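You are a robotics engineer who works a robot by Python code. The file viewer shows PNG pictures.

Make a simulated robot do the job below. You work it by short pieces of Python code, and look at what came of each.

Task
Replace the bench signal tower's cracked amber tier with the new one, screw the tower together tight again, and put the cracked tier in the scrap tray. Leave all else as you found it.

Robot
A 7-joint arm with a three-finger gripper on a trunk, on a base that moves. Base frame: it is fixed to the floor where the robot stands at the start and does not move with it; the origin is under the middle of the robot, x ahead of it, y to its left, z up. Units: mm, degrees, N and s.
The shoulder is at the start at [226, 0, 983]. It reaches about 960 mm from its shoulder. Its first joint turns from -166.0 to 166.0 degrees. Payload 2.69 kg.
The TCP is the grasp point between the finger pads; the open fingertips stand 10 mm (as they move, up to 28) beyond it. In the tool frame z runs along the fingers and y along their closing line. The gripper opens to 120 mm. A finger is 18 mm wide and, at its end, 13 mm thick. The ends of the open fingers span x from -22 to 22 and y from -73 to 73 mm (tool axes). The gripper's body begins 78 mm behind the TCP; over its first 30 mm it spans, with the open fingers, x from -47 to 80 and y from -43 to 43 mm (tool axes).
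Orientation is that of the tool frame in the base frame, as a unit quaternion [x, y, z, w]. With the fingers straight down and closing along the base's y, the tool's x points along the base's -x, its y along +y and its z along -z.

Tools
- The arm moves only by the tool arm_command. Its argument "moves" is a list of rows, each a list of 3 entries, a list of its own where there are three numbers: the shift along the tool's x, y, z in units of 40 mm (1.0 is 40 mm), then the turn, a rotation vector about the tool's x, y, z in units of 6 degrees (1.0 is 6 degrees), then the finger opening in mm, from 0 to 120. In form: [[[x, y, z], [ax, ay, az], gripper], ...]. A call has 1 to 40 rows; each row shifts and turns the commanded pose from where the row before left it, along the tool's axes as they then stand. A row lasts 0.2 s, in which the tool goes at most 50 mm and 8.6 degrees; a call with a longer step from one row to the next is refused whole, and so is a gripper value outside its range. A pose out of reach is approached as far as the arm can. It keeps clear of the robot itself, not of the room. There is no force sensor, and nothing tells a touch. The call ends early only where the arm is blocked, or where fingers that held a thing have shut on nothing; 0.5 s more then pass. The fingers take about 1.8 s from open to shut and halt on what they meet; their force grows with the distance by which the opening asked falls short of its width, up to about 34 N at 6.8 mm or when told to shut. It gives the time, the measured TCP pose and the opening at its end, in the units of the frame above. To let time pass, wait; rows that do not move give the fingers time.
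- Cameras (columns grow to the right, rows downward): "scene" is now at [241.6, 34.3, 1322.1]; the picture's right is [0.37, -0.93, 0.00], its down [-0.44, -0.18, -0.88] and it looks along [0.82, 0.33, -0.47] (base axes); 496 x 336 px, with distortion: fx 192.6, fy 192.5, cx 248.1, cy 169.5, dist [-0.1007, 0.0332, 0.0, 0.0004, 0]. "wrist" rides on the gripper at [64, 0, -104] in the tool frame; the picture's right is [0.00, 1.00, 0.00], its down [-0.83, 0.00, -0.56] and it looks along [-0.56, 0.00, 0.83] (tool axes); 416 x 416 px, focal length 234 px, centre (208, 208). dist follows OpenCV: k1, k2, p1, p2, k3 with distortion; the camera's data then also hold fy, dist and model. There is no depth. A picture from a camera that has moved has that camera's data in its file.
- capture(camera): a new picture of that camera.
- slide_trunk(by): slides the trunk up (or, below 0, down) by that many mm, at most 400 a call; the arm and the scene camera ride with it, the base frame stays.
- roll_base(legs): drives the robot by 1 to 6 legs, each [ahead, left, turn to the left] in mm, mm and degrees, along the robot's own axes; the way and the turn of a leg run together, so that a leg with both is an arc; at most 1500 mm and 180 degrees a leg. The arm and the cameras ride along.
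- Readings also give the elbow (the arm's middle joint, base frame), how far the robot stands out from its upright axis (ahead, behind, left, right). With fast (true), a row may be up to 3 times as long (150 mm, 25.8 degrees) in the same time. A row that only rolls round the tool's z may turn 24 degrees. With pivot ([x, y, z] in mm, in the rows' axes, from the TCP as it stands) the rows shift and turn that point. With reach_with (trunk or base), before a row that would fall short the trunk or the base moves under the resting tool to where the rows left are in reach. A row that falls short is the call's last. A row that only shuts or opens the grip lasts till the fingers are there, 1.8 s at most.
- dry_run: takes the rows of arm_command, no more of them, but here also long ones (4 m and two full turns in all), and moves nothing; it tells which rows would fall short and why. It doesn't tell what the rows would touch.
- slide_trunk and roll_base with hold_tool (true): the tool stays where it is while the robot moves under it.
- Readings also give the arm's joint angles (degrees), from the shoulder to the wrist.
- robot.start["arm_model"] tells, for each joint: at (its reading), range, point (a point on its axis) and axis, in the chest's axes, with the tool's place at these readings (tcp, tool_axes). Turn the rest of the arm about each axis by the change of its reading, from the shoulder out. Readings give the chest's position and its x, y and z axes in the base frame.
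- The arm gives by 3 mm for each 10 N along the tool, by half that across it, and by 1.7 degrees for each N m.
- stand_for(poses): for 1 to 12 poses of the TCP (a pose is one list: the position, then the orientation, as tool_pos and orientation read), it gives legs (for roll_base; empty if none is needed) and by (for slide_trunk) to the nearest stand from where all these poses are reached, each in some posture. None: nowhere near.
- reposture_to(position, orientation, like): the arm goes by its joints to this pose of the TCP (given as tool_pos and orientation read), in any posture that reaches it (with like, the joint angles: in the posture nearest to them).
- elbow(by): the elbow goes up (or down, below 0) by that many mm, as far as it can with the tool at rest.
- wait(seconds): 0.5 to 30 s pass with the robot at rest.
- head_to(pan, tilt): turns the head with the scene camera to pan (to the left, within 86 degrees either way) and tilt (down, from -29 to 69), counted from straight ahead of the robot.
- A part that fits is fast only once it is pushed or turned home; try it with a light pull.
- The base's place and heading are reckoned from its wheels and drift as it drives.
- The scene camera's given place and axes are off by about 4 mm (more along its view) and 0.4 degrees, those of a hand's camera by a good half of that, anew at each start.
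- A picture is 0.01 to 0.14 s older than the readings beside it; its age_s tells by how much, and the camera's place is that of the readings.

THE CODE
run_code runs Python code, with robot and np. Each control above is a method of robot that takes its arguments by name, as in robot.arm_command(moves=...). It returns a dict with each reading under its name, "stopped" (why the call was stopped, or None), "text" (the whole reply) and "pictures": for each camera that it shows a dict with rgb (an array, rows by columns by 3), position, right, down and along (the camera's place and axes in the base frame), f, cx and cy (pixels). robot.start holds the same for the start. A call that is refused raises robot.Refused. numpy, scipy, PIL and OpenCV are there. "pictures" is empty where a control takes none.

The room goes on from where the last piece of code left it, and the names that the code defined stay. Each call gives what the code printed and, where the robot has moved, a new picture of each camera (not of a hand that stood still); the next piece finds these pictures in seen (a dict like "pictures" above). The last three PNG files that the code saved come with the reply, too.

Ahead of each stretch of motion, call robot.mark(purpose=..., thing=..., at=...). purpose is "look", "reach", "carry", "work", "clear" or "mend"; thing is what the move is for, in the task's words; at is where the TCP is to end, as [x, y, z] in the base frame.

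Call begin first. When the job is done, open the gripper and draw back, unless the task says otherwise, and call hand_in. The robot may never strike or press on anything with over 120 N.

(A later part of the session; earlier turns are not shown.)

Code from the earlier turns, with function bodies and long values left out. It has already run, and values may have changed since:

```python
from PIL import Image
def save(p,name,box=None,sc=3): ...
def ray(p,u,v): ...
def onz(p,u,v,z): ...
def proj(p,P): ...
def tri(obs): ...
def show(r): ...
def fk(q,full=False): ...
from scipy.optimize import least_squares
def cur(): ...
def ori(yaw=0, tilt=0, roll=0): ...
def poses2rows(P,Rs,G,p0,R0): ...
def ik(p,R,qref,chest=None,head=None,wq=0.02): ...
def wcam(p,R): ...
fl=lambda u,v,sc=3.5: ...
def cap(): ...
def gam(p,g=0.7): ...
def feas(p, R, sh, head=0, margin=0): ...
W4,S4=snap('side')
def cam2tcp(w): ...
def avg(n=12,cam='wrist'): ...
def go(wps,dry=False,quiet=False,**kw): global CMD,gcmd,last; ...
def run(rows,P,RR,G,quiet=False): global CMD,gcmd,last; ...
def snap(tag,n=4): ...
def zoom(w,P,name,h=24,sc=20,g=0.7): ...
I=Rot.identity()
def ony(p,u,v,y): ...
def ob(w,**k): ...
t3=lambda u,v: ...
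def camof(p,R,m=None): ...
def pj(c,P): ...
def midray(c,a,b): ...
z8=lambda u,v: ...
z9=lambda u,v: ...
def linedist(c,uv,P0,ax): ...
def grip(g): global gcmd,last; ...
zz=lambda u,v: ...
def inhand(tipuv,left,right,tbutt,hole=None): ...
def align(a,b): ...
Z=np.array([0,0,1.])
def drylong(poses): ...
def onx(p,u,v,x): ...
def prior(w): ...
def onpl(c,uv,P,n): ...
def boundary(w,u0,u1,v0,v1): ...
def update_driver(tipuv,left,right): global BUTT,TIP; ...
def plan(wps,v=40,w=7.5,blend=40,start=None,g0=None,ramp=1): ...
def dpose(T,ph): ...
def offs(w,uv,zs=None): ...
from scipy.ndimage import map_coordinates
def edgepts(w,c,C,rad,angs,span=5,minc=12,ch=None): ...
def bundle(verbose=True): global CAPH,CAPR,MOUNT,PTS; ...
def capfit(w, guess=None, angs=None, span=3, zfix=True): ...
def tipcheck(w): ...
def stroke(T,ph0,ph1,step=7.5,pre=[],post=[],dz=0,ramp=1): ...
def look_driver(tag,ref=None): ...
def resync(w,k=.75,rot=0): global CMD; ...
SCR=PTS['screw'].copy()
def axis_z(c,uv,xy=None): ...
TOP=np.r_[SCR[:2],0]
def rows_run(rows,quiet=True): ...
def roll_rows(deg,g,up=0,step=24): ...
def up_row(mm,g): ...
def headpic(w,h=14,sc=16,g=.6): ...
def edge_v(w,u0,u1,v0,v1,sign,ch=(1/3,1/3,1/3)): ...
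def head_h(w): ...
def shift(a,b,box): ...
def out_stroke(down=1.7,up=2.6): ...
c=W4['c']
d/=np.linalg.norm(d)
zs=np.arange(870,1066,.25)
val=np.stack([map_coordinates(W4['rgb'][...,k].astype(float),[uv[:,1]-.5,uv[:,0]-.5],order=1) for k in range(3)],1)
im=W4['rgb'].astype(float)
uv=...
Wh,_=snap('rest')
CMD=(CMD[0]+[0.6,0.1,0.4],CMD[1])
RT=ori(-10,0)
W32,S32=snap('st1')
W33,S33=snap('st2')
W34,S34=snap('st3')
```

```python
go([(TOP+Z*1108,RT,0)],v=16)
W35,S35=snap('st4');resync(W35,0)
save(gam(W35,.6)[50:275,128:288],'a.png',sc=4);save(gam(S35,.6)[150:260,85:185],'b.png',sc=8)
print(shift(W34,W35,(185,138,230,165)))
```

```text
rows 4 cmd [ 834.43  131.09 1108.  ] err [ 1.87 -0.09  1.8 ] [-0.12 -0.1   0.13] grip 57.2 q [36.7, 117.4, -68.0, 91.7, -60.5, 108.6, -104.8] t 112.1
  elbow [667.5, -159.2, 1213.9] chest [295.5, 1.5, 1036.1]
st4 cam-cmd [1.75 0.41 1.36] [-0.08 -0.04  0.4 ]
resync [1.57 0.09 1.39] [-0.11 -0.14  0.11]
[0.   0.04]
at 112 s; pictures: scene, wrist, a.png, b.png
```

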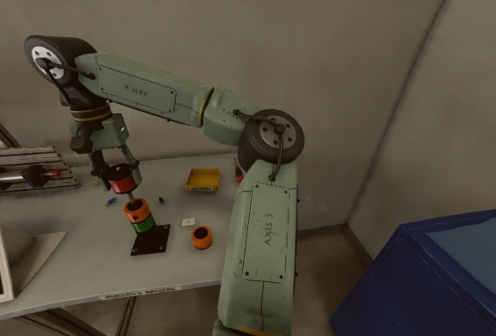

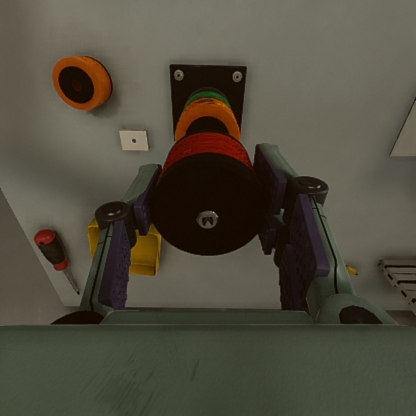

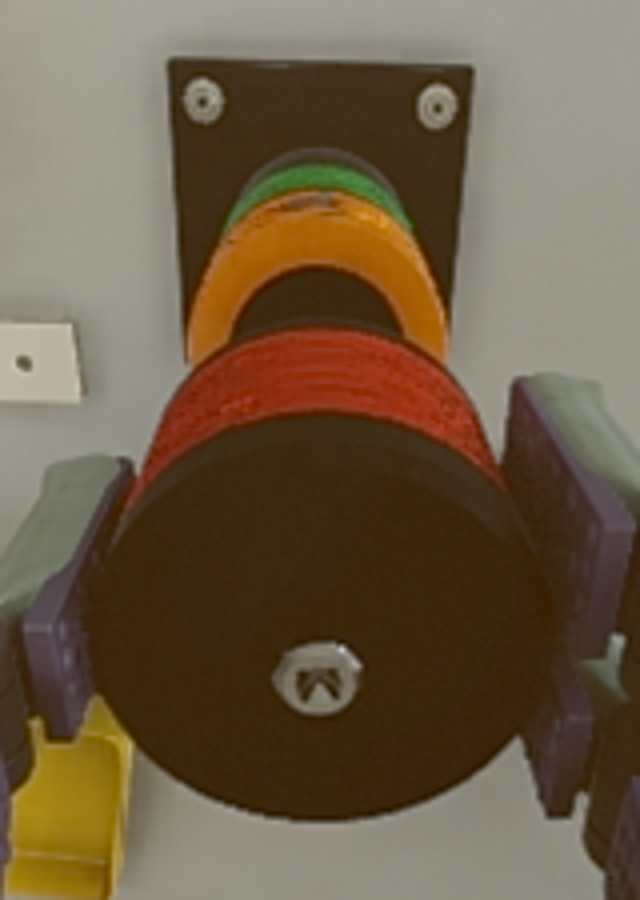

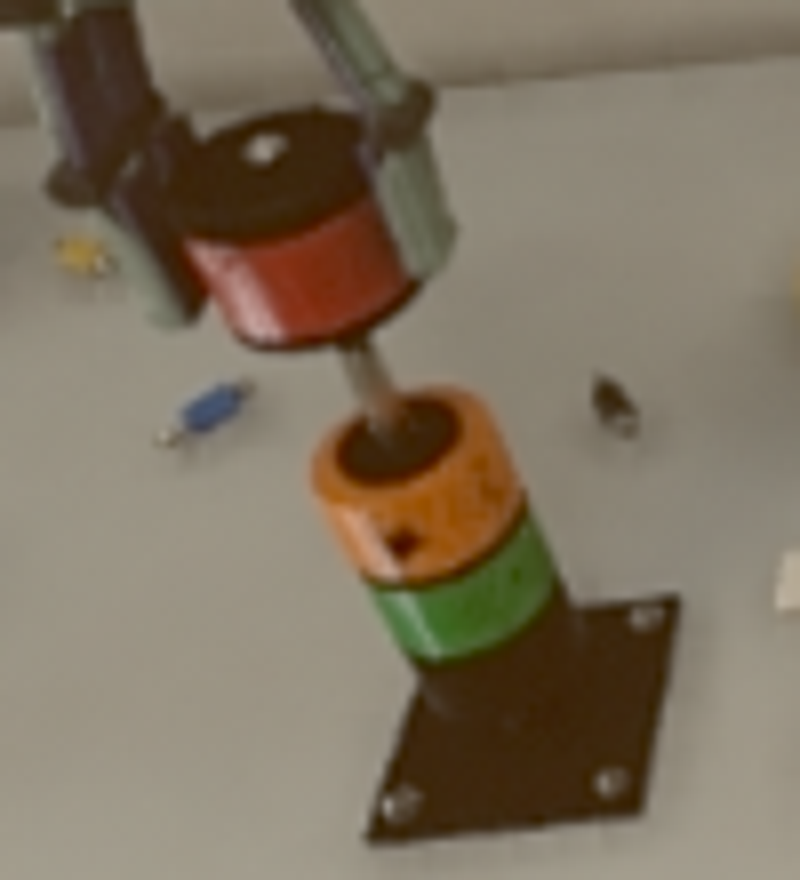

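```python
PS=np.array([800,265,0.])
go([(PS+Z*1100,RT,0),(PS+Z*925,RT,0),(PS+Z*901,RT,0,12)],v=36,blend=60,ramp=2)
W36,S36=snap('st5');resync(W36,0);dz=(prior(W36)[0]-CMD[0])[2]
go([(PS+Z*(895.2-dz),RT,0)],v=3)
W37,S37=snap('st6');resync(W37,0)
save(np.concatenate([gam(w,.6)[50:275,128:288] for w in (W36,W37)],1),'a.png',sc=4)
```

```text
rows 13 cmd [800. 265. 901.] err [ 0.7 -1.1  2.2] [-0.13 -0.22  0.24] grip 57.2 q [20.7, 104.1, -85.5, 105.1, -75.5, 90.7, -85.2] t 115.2
  elbow [735.4, -89.8, 1125.1] chest [295.5, 1.2, 1035.8]
st5 cam-cmd [0.66 0.5  0.47] [-0.15 -0.04  0.35]
resync [ 0.8  -0.25  1.63] [-0.14 -0.24  0.21]
rows 4 cmd [800.   265.   893.57] err [-0.2   0.9   4.73] [-0.14 -0.33  0.13] grip 57.2 q [20.6, 103.7, -86.1, 105.4, -76.0, 90.2, -85.0] t 116.3
  elbow [737.0, -91.3, 1123.2] chest [295.3, 1.1, 1035.9]
st6 cam-cmd [1.46 1.32 3.8 ] [-0.09 -0.14  0.37]
resync [0.51 0.91 3.92] [-0.16 -0.27  0.18]
at 116 s; pictures: scene, wrist, a.png
```

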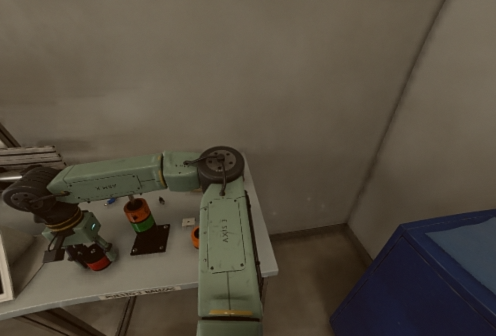

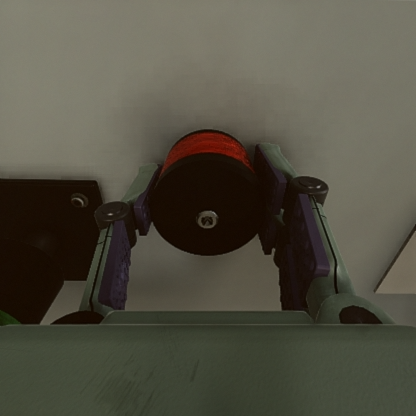

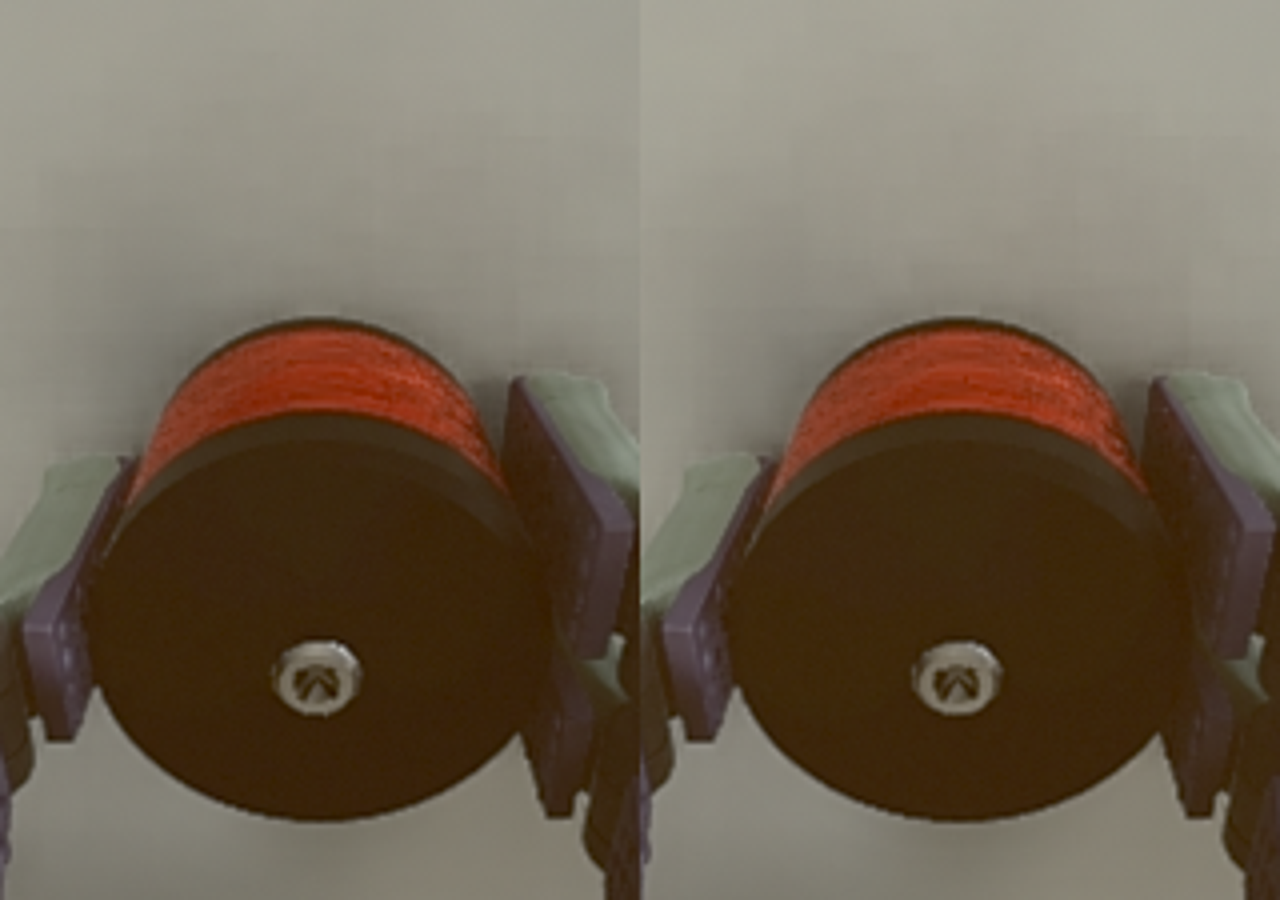

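```python
CMD=(CMD[0]+[0.3,0.1,1.2],CMD[1])
robot.mark(purpose="clear",thing="red tier with the cap",at=[800,265,1000])
rows_run(up_row(1.8,0)+[[[0,0,0],[0,0,0],76]])
W38,S38=snap('st7');resync(W38,0)
robot.mark(purpose="reach",thing="cracked amber tier",at=[834,131,1005])
go([(PS+Z*1098,RT,76),(TOP+Z*1098,RT,76),(TOP+Z*1005,RT,76,26)],v=42,blend=35)
W39,S39=snap('am1');resync(W39,0)
save(np.concatenate([gam(w,.6)[50:310,118:298] for w in (W38,W39)],1),'a.png',sc=4)
```

```text
rows 2 cmd [800.3  265.1  896.57] err [-0.9   0.3   1.23] [0.01 0.11 0.24] grip 76.1 q [20.8, 103.5, -85.9, 105.3, -75.7, 90.3, -85.2] t 117.2
st7 cam-cmd [ 0.   -0.18 -1.21] [0.07 0.39 0.45]
resync [-0.39 -0.09  0.24] [0.02 0.16 0.21]
rows 13 cmd [ 834.43  131.09 1005.  ] err [-1.13 -1.19 -1.1 ] [0.01 0.11 0.24] grip 76.1 q [38.4, 106.0, -71.9, 103.9, -69.4, 103.0, -99.8] t 120.2
  elbow [687.6, -185.2, 1148.7] chest [296.1, -0.1, 1037.0]
am1 cam-cmd [-1.17 -0.41 -2.83] [0.   0.3  0.44]
resync [-1.27 -0.81 -2.14] [0.01 0.18 0.22]
at 120 s; pictures: scene, wrist, a.png
```

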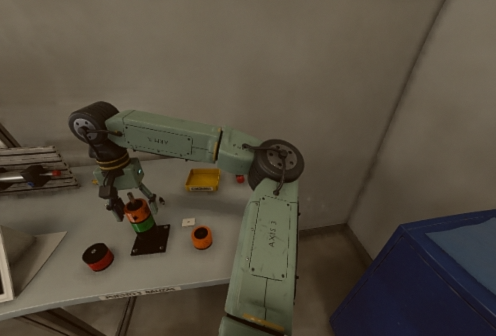

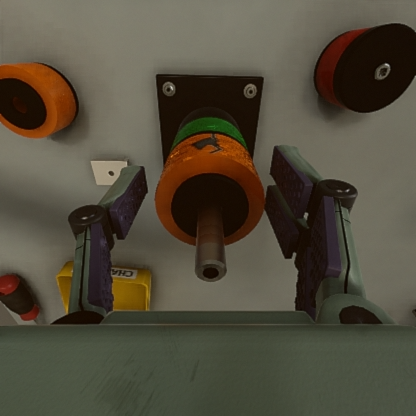

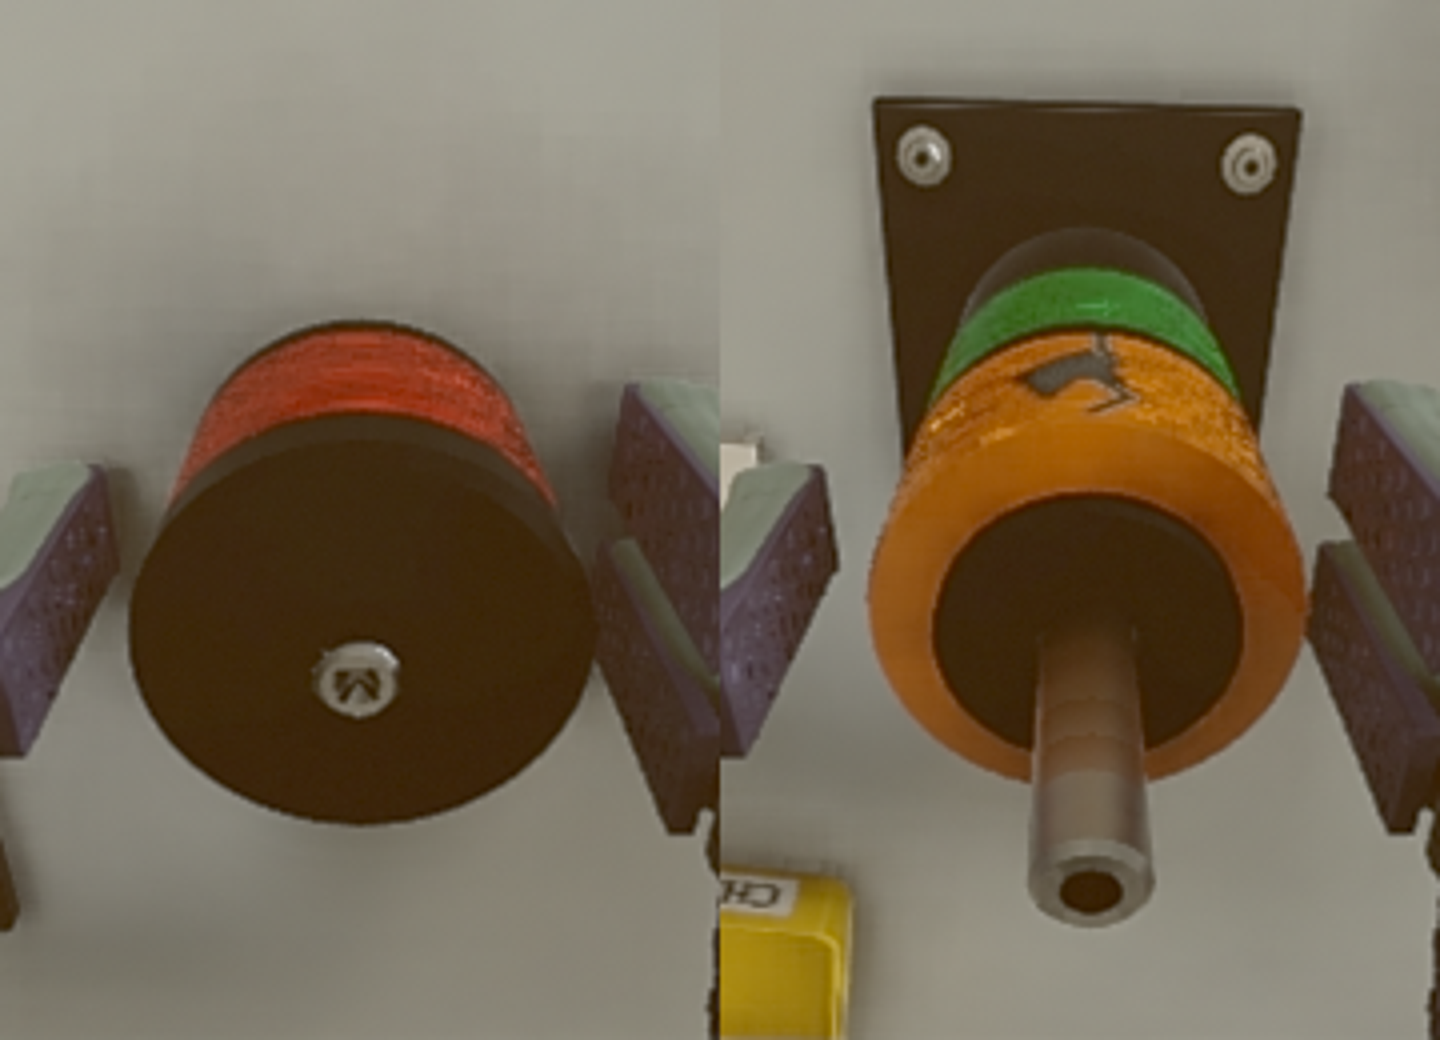

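```python
CMD=(CMD[0]+[-.7,-.7,-1.2],CMD[1])
c39=camof(*prior(W39));print('rod top',axis_z(c39,(118+(1091-720)/4,50+890/4)))
grip(0)
W40,S40=snap('am2');resync(W40,0);zg=prior(W40)[0][2]
robot.mark(purpose="carry",thing="cracked amber tier",at=[905,-105,894])
go([(TOP+Z*1074,RT,0)],v=20,ramp=2)
W41,S41=snap('am3');resync(W41,0);print(shift(W40,W41,(170,140,250,200)))
save(np.concatenate([gam(w,.6)[50:310,118:298] for w in (W40,W41)],1),'a.png',sc=4)
```

```text
rod top (np.float64(1051.9832454175396), np.float64(-0.36996261831824684))
grip 57.2 None err [-0.43 -0.19  0.1 ] [-0.1   0.12  0.24] 121.5
am2 cam-cmd [-0.5   0.53 -1.64] [-0.04  0.32  0.46]
resync [-0.57 -0.02 -1.15] [-0.09  0.21  0.21]
rows 6 cmd [ 834.43  131.09 1074.  ] err [-0.03  0.31 -0.2 ] [-0.19  0.48  0.24] grip 57.2 q [36.3, 111.2, -67.3, 96.1, -64.8, 108.9, -101.8] t 123.1
  elbow [681.0, -170.5, 1181.1] chest [295.9, -0.1, 1037.0]
am3 cam-cmd [ 0.34  0.94 -0.46] [-0.05  0.52  0.48]
resync [ 0.21  0.28 -0.84] [-0.16  0.46  0.18]
[-0.24 -0.38]
at 123 s; pictures: scene, wrist, a.png
```

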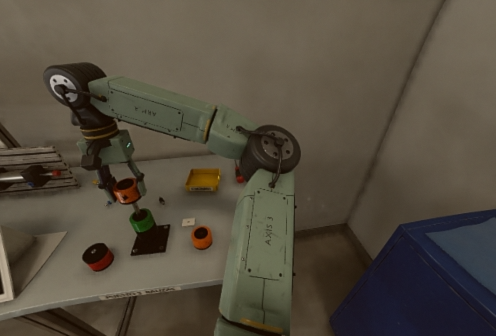

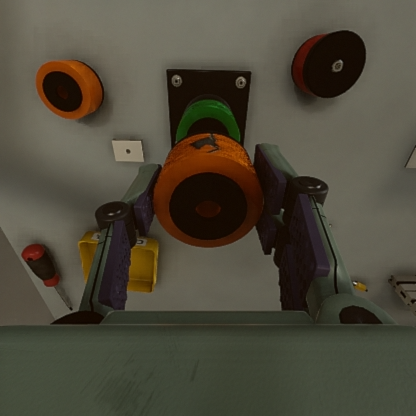

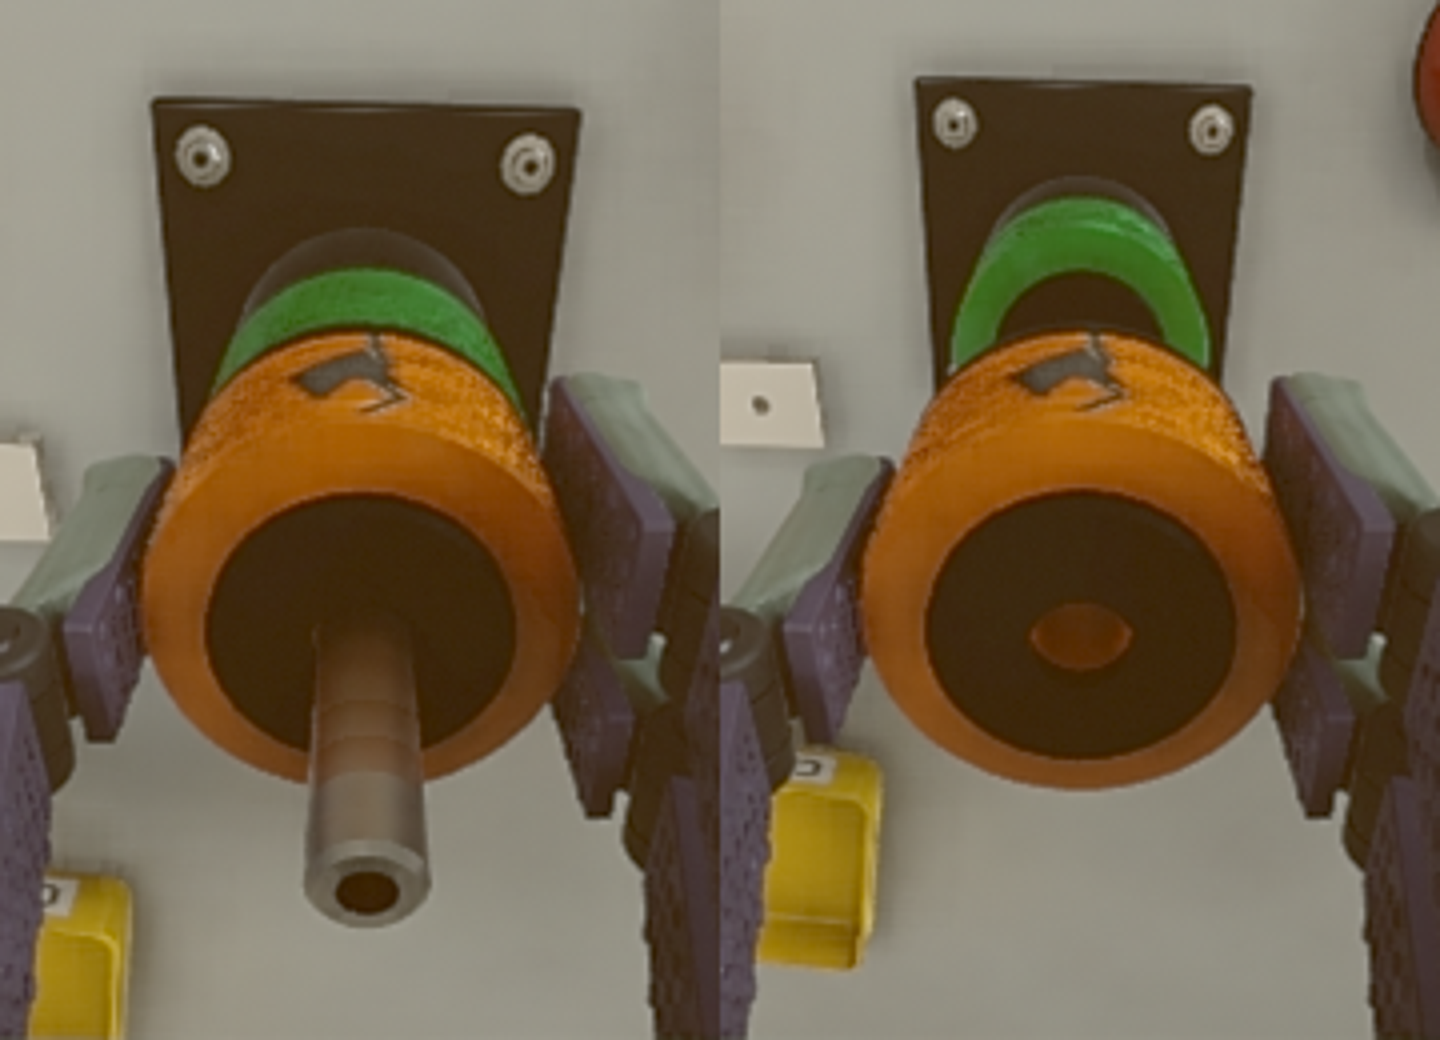

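```python
PC=np.array([905,-100,0.])
go([(TOP+Z*1112,RT,0,24),(np.r_[875,0,1085],RT,0),(PC+Z*950,RT,0),(PC+Z*899,RT,0,20)],v=40,blend=50,ramp=1)
W42,_=snap('am4');resync(W42,.8)
go([(PC+Z*893.6,RT,0)],v=3)
W43,_=snap('am5');resync(W43,0)
save(gam(W43,.6),'a.png',sc=2.5)
```

```text
rows 13 cmd [ 905. -100.  899.] err [-2.4  0.4  2.1] [ 0.    0.   -0.21] grip 57.2 q [60.6, 98.5, -82.9, 97.7, -80.6, 95.7, -131.7] t 126.1
  elbow [598.3, -292.0, 1095.4] chest [295.0, -0.5, 1035.6]
am4 cam-cmd [-0.3   1.27  0.92] [ 0.07 -0.03  0.05]
resync [-1.13  0.94  1.34] [ 0.03 -0.05 -0.23]
rows 4 cmd [ 905.  -100.   893.6] err [-0.1 -0.9 -0.1] [ 0.    0.   -0.21] grip 57.2 q [60.6, 98.0, -83.5, 97.6, -81.2, 95.2, -132.0] t 127.3
  elbow [602.8, -290.6, 1090.4] chest [295.0, -0.4, 1035.5]
am5 cam-cmd [ 1.25 -0.4  -0.55] [ 0.09 -0.06  0.04]
resync [ 0.64 -0.57 -0.4 ] [ 0.03 -0.05 -0.2 ]
at 127 s; pictures: scene, wrist, a.png
```

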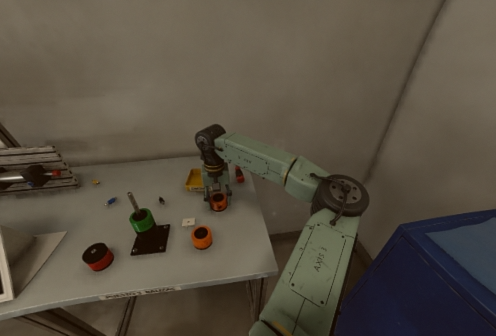

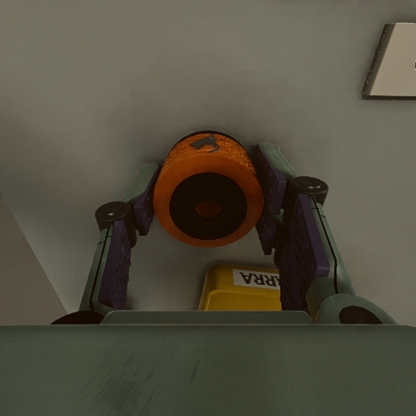

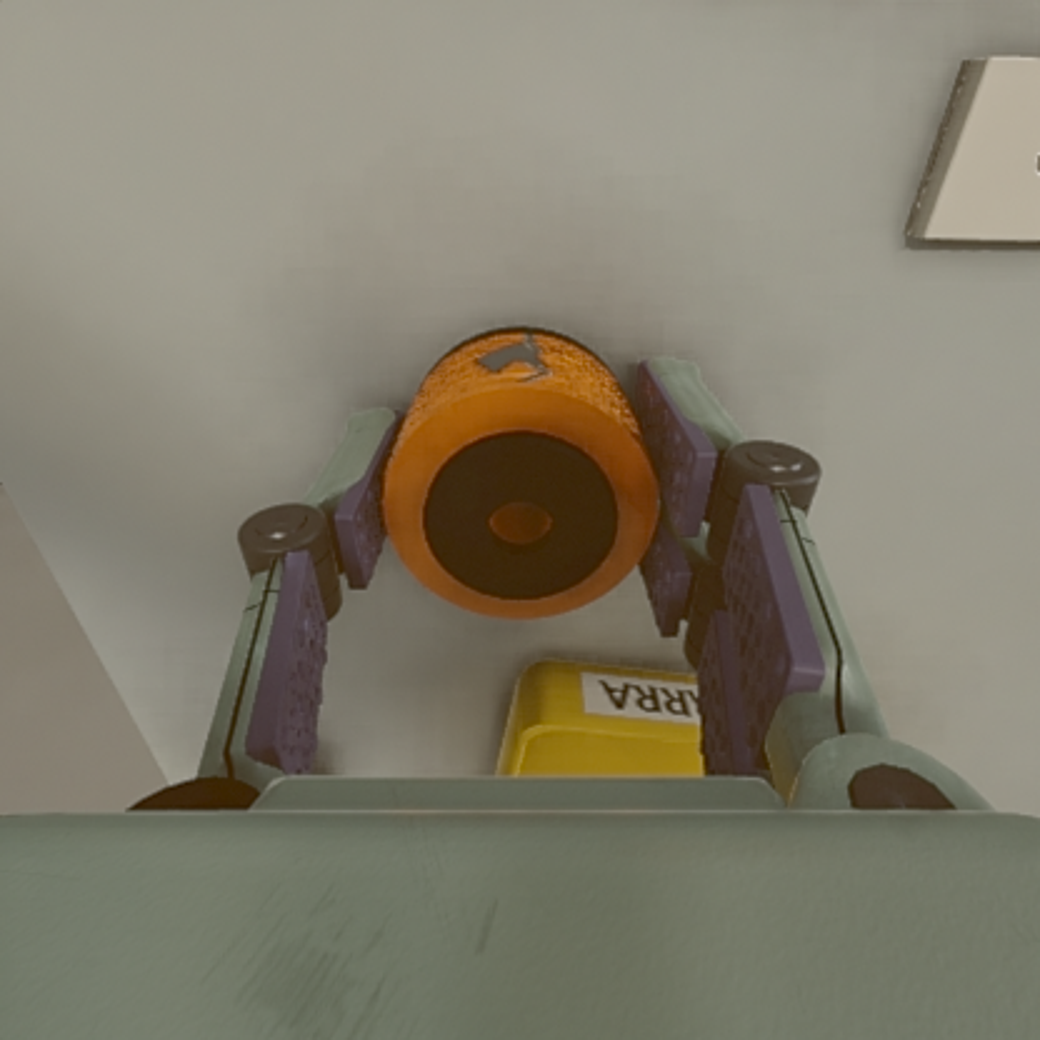

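```python
robot.mark(purpose="clear",thing="cracked amber tier",at=[905,-100,950])
grip(76);W44,_=snap('am6');print(shift(W43,W44,(170,140,250,240)))
PN=np.r_[PTS['new'][:2],0]
robot.mark(purpose="reach",thing="new amber tier",at=(PN+Z*894).tolist())
go([(PC+Z*958,RT,78),(PN+Z*958,RT,78),(PN+Z*894,RT,78,22)],v=40,blend=25)
W45,_=snap('nw1');resync(W45,0)
def circfit(w,c,C,rad,angs,span=4,ch=None,minc=6,fixz=False):
    C=np.array(C,float)
    for it in range(3):
        E=edgepts(w,c,C,rad,angs,span=span,minc=minc,ch=ch)
        z0=C[2]
        def f(x):
            Pp=np.array([onz(c,u,v,x[2]) for u,v in E]);return np.r_[np.linalg.norm(Pp-x,axis=1)-rad,(x[2]-z0)*(10 if fixz else .01)]
        so=least_squares(f,C,loss='soft_l1',f_scale=.2);C=so.x
    return C,len(E),np.median(np.abs(so.fun))
cT=camof([0,0,0],I)
for w in (W39,W40,W41,W43,W44,W45): print(w['tag'],circfit(w,cT,[0,0,-8],18.6,np.r_[np.arange(40,150,6),np.arange(210,320,6)],span=7,ch=(1,0,0)))
save(gam(W45,.6),'a.png',sc=2.5)
```

```text
grip 76.3 None err [-0.1 -0.9 -0.1] [ 0.    0.   -0.21] 128.1
am6 cam-cmd [ 1.25 -0.4  -0.55] [ 0.09 -0.07  0.04]
[-0.08  0.1 ]
rows 10 cmd [777.37 -20.11 894.  ] err [ 1.53  0.91 -1.7 ] [-0.01 -0.11 -0.21] grip 76.3 q [66.9, 99.4, -79.6, 125.3, -76.4, 92.8, -110.2] t 130.5
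  elbow [564.5, -309.7, 1100.9] chest [295.0, -0.5, 1035.6]
nw1 cam-cmd [-0.06  0.61 -0.97] [ 0.06  0.06 -0.08]
resync [ 0.97  0.8  -1.56] [ 0.03 -0.12 -0.23]
am1 (array([  4.28,   1.29, -16.12]), 38, np.float64(0.10870884561792948))
am2 (array([  4.29,   0.45, -16.22]), 38, np.float64(0.06340636489484908))
am3 (array([  4.48,   0.47, -16.23]), 38, np.float64(0.09549330989629112))
am5 (array([  4.49,   0.47, -16.25]), 38, np.float64(0.09344136928272562))
am6 (array([  4.16,   0.51, -15.72]), 38, np.float64(0.05662335265268226))
nw1 (array([  5.89,   0.44, -16.97]), 38, np.float64(0.09201091102736214))
at 131 s; pictures: scene, wrist, a.png
```

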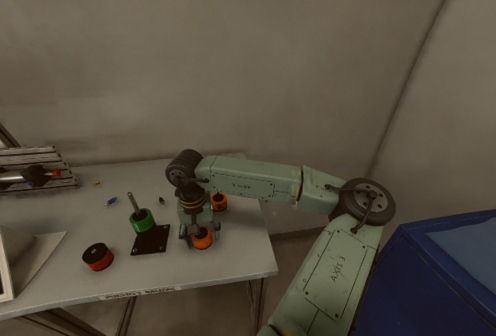

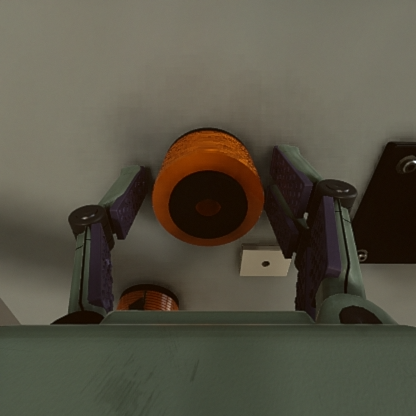

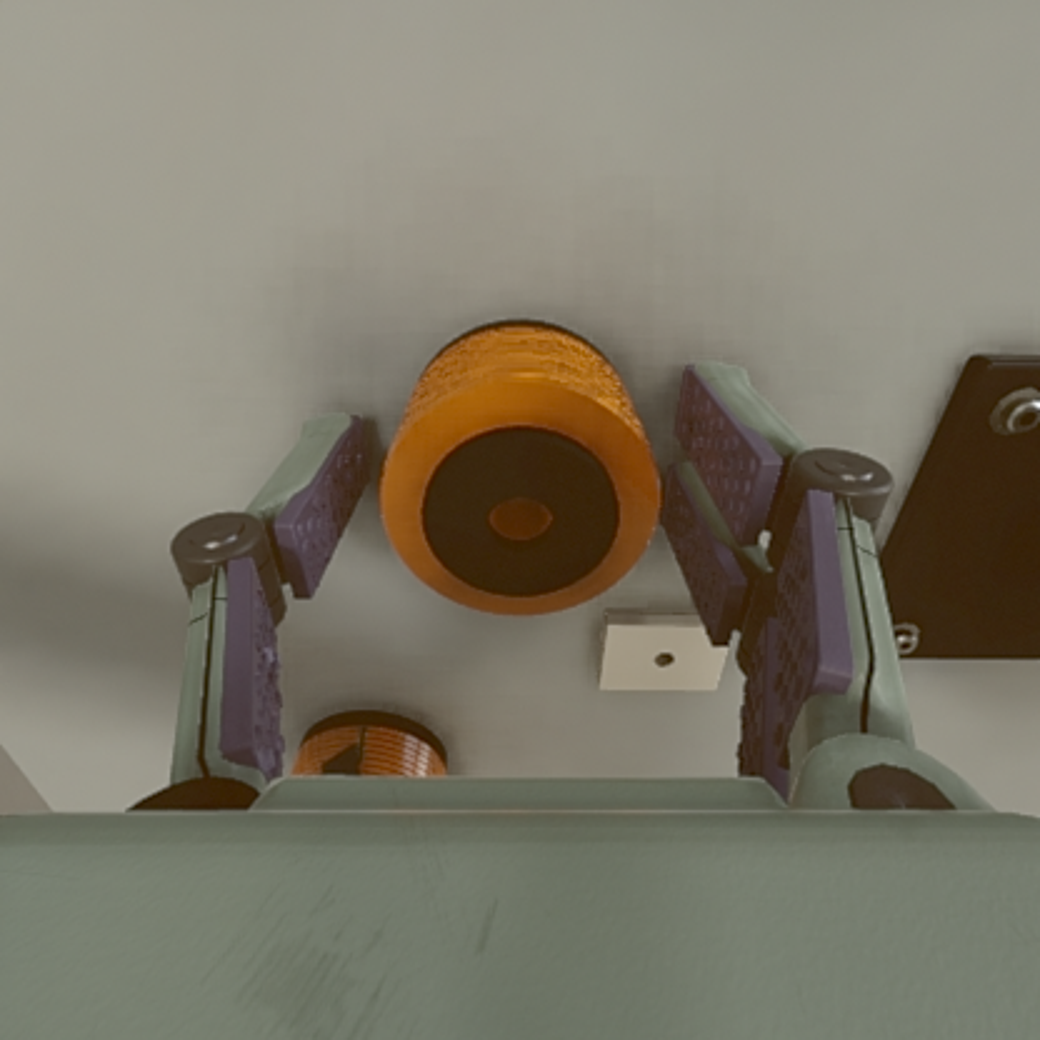

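```python
DA=np.r_[np.arange(40,150,6),np.arange(210,320,6)]
def disc(w): return circfit(w,cT,[0,0,-9],20,DA,span=5,ch=(1,0,0))[0]
rows_run([[[1.5/40,0,-.8/40],[0,0,0],66],[[0,0,0],[0,0,0],0]])
W46,_=snap('nw2');resync(W46,0);print(disc(W41),disc(W46))
CMD=(CMD[0]+[.7,.2,-1.0],CMD[1])
robot.mark(purpose="carry",thing="new amber tier",at=(TOP+Z*1004).tolist())
go([(PN+Z*1090,RT,0),(TOP+[-8,-22,1112],RT,0),(TOP+Z*1104,RT,0,20),(TOP+Z*1091,RT,0,10)],v=42,blend=60)
W47,S47=snap('nw3');resync(W47,0);print(disc(W47))
save(np.concatenate([gam(w,.6)[55:255,138:278] for w in (W41,W47)],1),'a.png',sc=5)
```

```text
rows 2 cmd [775.89 -19.85 894.8 ] err [ 1.11 -0.15 -2.8 ] [ 0.1  -0.12 -0.21] grip 56.3 q [67.2, 99.4, -79.4, 125.6, -76.2, 92.9, -110.2] t 131.8
nw2 cam-cmd [ 0.55  0.87 -1.33] [0.12 0.   0.11]
resync [ 0.81  0.21 -2.06] [ 0.1  -0.09 -0.21]
[-0.23  0.5  -9.34] [-0.08  0.15 -9.31]
rows 12 cmd [ 834.43  131.09 1091.  ] err [-0.33 -2.59 -1.  ] [ 0.1  -0.12 -0.21] grip 56.3 q [38.3, 117.3, -69.8, 94.4, -60.1, 105.6, -104.6] t 134.5
  elbow [662.1, -171.0, 1213.1] chest [296.1, 0.9, 1033.9]
nw3 cam-cmd [ 0.5  -1.85 -1.15] [ 0.12 -0.07 -0.06]
resync [ 0.1  -2.07 -0.84] [ 0.09 -0.11 -0.2 ]
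[-0.12  0.14 -9.25]
at 135 s; pictures: scene, wrist, a.png
```

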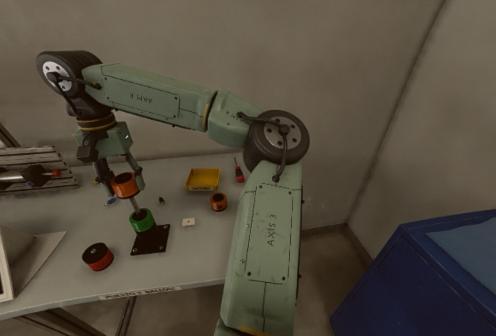

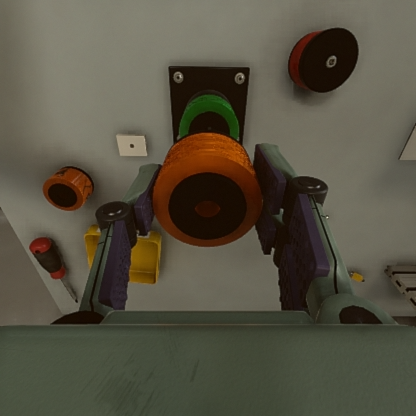

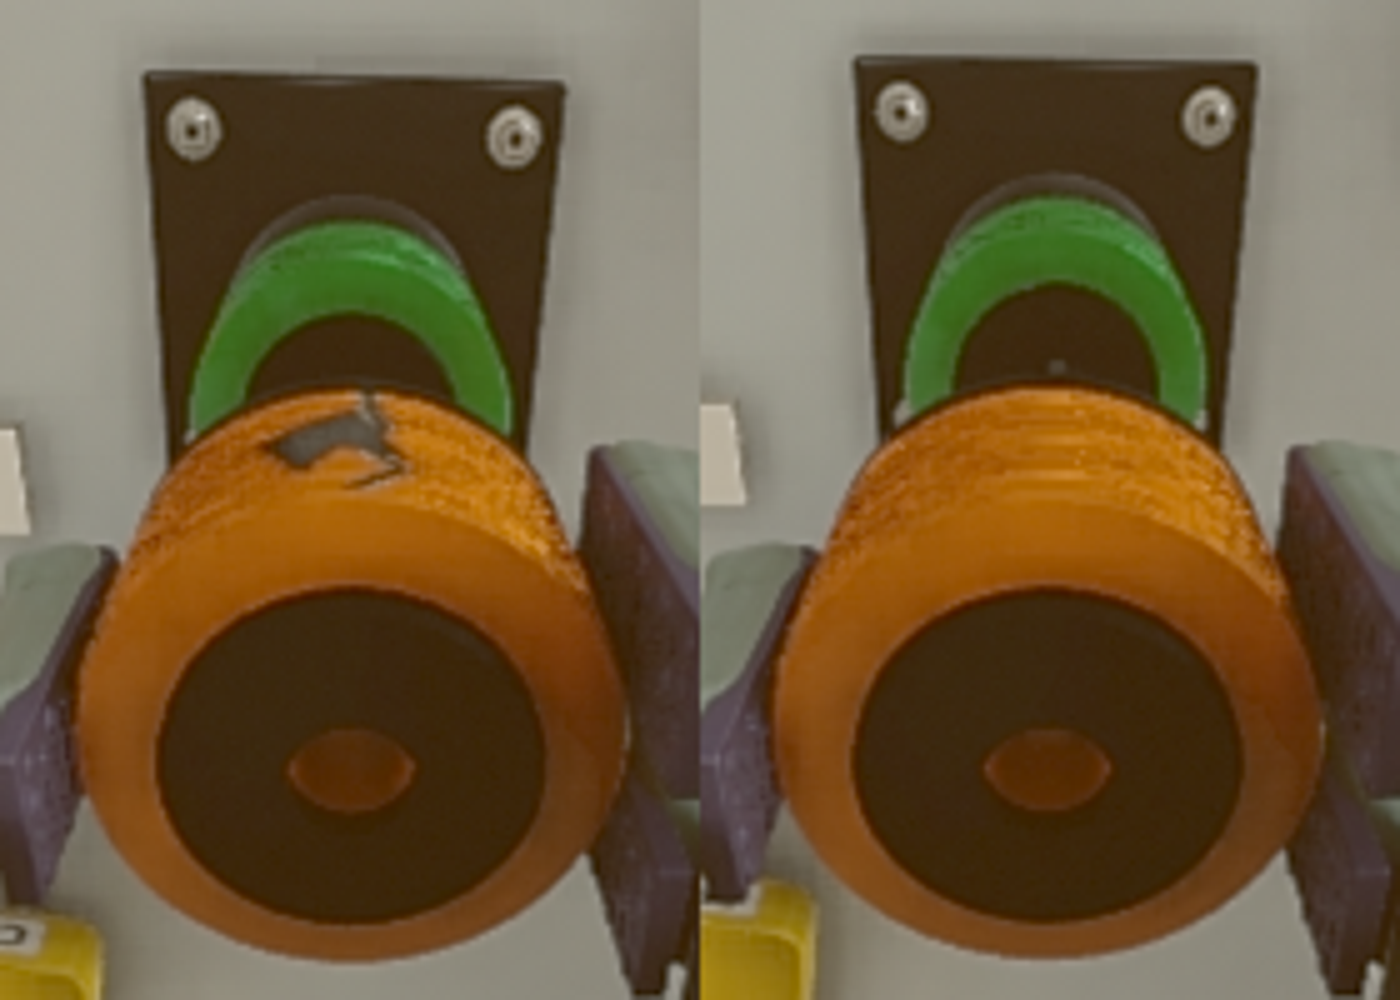

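```python
GA=np.arange(170-80,170+81,5)
def held_vs(w,z,ch,held):
    p,R=prior(w);C,n,e=circfit(w,camof(p,R),TOP+Z*z,20,GA,span=3,ch=ch,minc=3,fixz=True);H=p+R.apply([held[0],held[1],34]);print(w['tag'],'below',C,n,round(e,2),'held',H,'diff',(H-C)[:2]);return (H-C)[:2]
d0=held_vs(W41,971.5,(0,1,0),disc(W41));d1=held_vs(W47,971.5,(0,1,0),disc(W47))
off=d1-.5*d0;print(off)
CMD=(CMD[0]+np.r_[off,-.8],CMD[1])
robot.mark(purpose="work",thing="new amber tier",at=(TOP+Z*1004).tolist())
go([(TOP+Z*1088.5,RT,0,3),(TOP+Z*1079,RT,0,4)],blend=.5)
W48,_=snap('nw4');resync(W48,0);held_vs(W48,971.5,(0,1,0),disc(W48));print(disc(W48))
```

```text
am3 below [834.36 131.48 971.5 ] 33 0.15 held [ 834.69  131.72 1039.15] diff [0.33 0.24]
nw3 below [834.14 131.   971.5 ] 33 0.08 held [ 834.74  129.19 1056.16] diff [ 0.6  -1.81]
[ 0.43 -1.93]
rows 5 cmd [ 834.43  131.09 1079.  ] err [-0.13  0.51  1.8 ] [ 0.1  -0.12 -0.33] grip 56.3 q [38.2, 116.7, -70.4, 95.5, -60.6, 104.7, -103.9] t 135.8
  elbow [663.9, -169.4, 1206.7] chest [296.0, 0.8, 1033.9]
nw4 cam-cmd [-0.07  2.28  1.09] [0.03 0.09 0.02]
resync [-0.15  1.25  1.71] [ 0.08 -0.12 -0.3 ]
nw4 below [834.12 131.24 971.5 ] 33 0.09 held [ 834.51  132.49 1046.71] diff [0.39 1.25]
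[-0.14  0.13 -9.21]
at 136 s; pictures: scene, wrist
```

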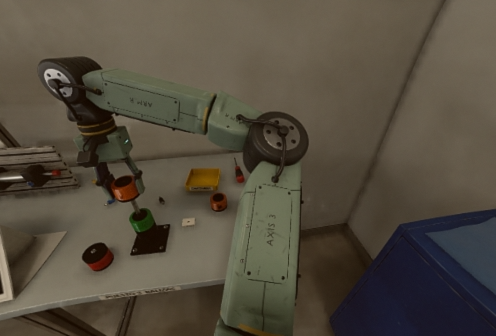

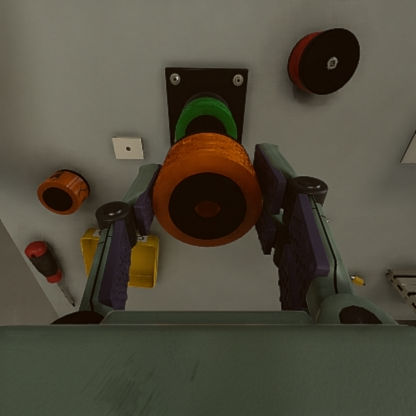

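```python
CMD=(CMD[0]+[.2,.9,0],CMD[1])
go([(TOP+Z*1078,RT,0,2),(TOP+Z*1070,RT,0,4)],blend=.3)
W49,_=snap('nw5');resync(W49,0);held_vs(W49,971.5,(0,1,0),disc(W49));print(disc(W49))
if (prior(W49)[0]-CMD[0])[2]<3 and disc(W49)[2]>-10.2:
    go([(TOP+Z*1012,RT,0,18),(TOP+Z*1002,RT,0,4)])
    W50,S50=snap('nw6');resync(W50,0);print(disc(W50),prior(W50)[0],prior(W40)[0])
    save(np.concatenate([gam(w,.6)[55:295,138:278] for w in (W40,W50)],1),'a.png',sc=5)
```

```text
rows 4 cmd [ 834.43  131.09 1070.  ] err [-0.13 -0.09  1.4 ] [ 0.1  -0.12 -0.1 ] grip 56.3 q [38.5, 115.9, -70.9, 96.7, -61.2, 103.8, -103.6] t 137.0
  elbow [665.4, -170.0, 1204.5] chest [296.0, 0.8, 1033.9]
nw5 cam-cmd [0.2  1.35 0.15] [ 0.03 -0.05  0.09]
resync [-0.01  0.69  0.95] [ 0.12 -0.11 -0.16]
nw5 below [834.17 131.61 971.5 ] 33 0.09 held [ 834.64  131.95 1036.95] diff [0.47 0.34]
[-0.13  0.13 -9.25]
rows 7 cmd [ 834.43  131.09 1002.  ] err [-0.03  1.41  2.  ] [ 0.1  -0.12 -0.1 ] grip 56.3 q [39.7, 111.0, -75.3, 103.8, -66.0, 98.2, -101.3] t 138.7
  elbow [673.8, -186.0, 1173.4] chest [296.1, 0.9, 1033.9]
nw6 cam-cmd [0.73 2.03 0.85] [ 0.13 -0.07  0.09]
resync [0.07 1.47 1.59] [ 0.08 -0.14 -0.12]
[ 0.01  0.1  -9.37] [ 834.5   132.55 1003.59] [ 833.16  130.37 1002.65]
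at 139 s; pictures: scene, wrist, a.png
```

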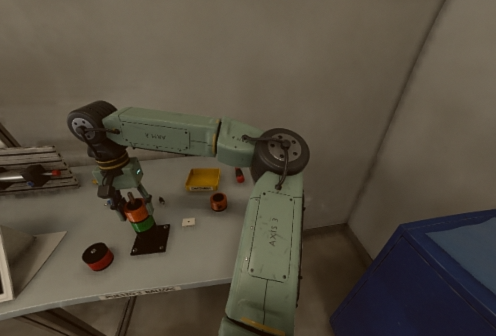

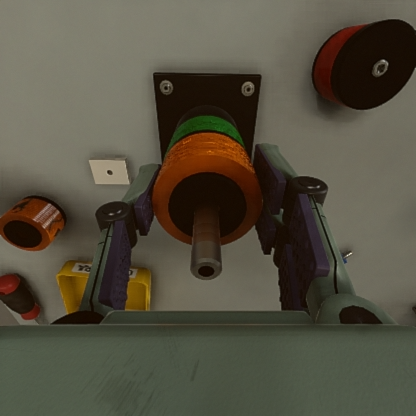

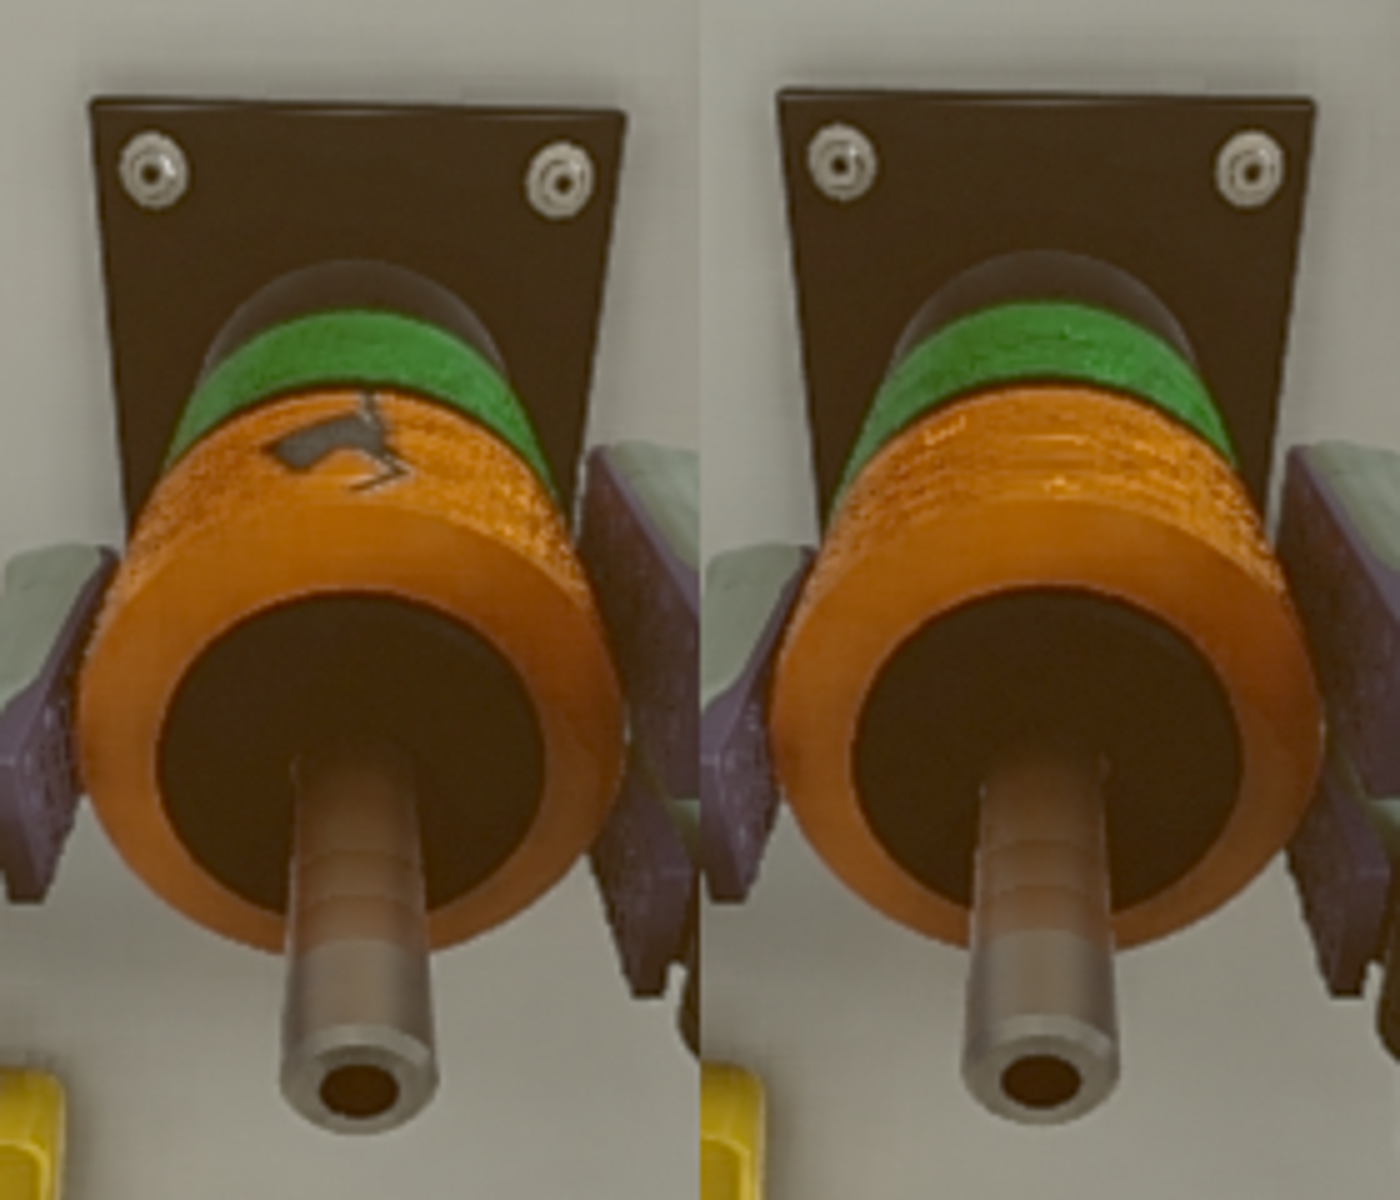

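```python
CMD=(CMD[0]+[0,.8,1.0],CMD[1])
go([(TOP+Z*1001,RT,0)],v=2)
W51,_=snap('nw7');resync(W51,0)
robot.mark(purpose="clear",thing="new amber tier",at=(TOP+Z*1098).tolist())
rows_run(up_row(1.6,50)+[[[0,0,0],[0,0,0],76]])
W52,_=snap('nw8');resync(W52,0)
def rodtop(w):
    im=w['rgb'].mean(2)[262:282,196:222];m=np.clip(im.min()+9-im,0,5);ys,xs=np.mgrid[262:282,196:222];return (xs*m).sum()/m.sum()+.5,(ys*m).sum()/m.sum()+.5
for w in (W39,W50,W51,W52):
    D=disc(w);uv=rodtop(w);print(w['tag'],D,np.round(uv,2),'rod over disc',D[2]-onx(cT,*uv,D[0])[2])
save(np.concatenate([gam(w,.6)[55:295,138:278] for w in (W39,W52)],1),'a.png',sc=5)
```

```text
rows 3 cmd [ 834.43  131.09 1001.  ] err [ 0.37 -0.49  2.1 ] [ 0.1  -0.12 -0.1 ] grip 56.3 q [39.9, 110.9, -75.3, 103.9, -66.0, 98.2, -101.3] t 139.4
  elbow [674.1, -186.5, 1169.7] chest [295.9, 0.9, 1034.0]
nw7 cam-cmd [-0.17 -0.29  1.6 ] [ 0.15 -0.03 -0.05]
resync [-0.13 -0.4   1.98] [ 0.09 -0.1  -0.18]
rows 2 cmd [ 834.43  131.09 1002.6 ] err [ 0.37 -0.49  0.5 ] [ 0.1  -0.12 -0.1 ] grip 75.4 q [39.9, 110.9, -75.3, 103.9, -66.0, 98.2, -101.3] t 140.3
nw8 cam-cmd [-0.19 -0.32 -0.11] [ 0.13 -0.02 -0.05]
resync [-0.14 -0.41  0.35] [ 0.09 -0.1  -0.18]
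am1 [-0.44  1.38 -9.23] [210.63 272.96] rod over disc 40.56020688446334
nw6 [ 0.01  0.1  -9.37] [206.26 271.22] rod over disc 39.9964827731058
nw7 [-0.03  0.14 -9.41] [208.63 272.69] rod over disc 40.607061025602896
nw8 [-0.02  0.15 -9.41] [208.85 272.81] rod over disc 40.66977045012962
at 140 s; pictures: scene, wrist, a.png
```

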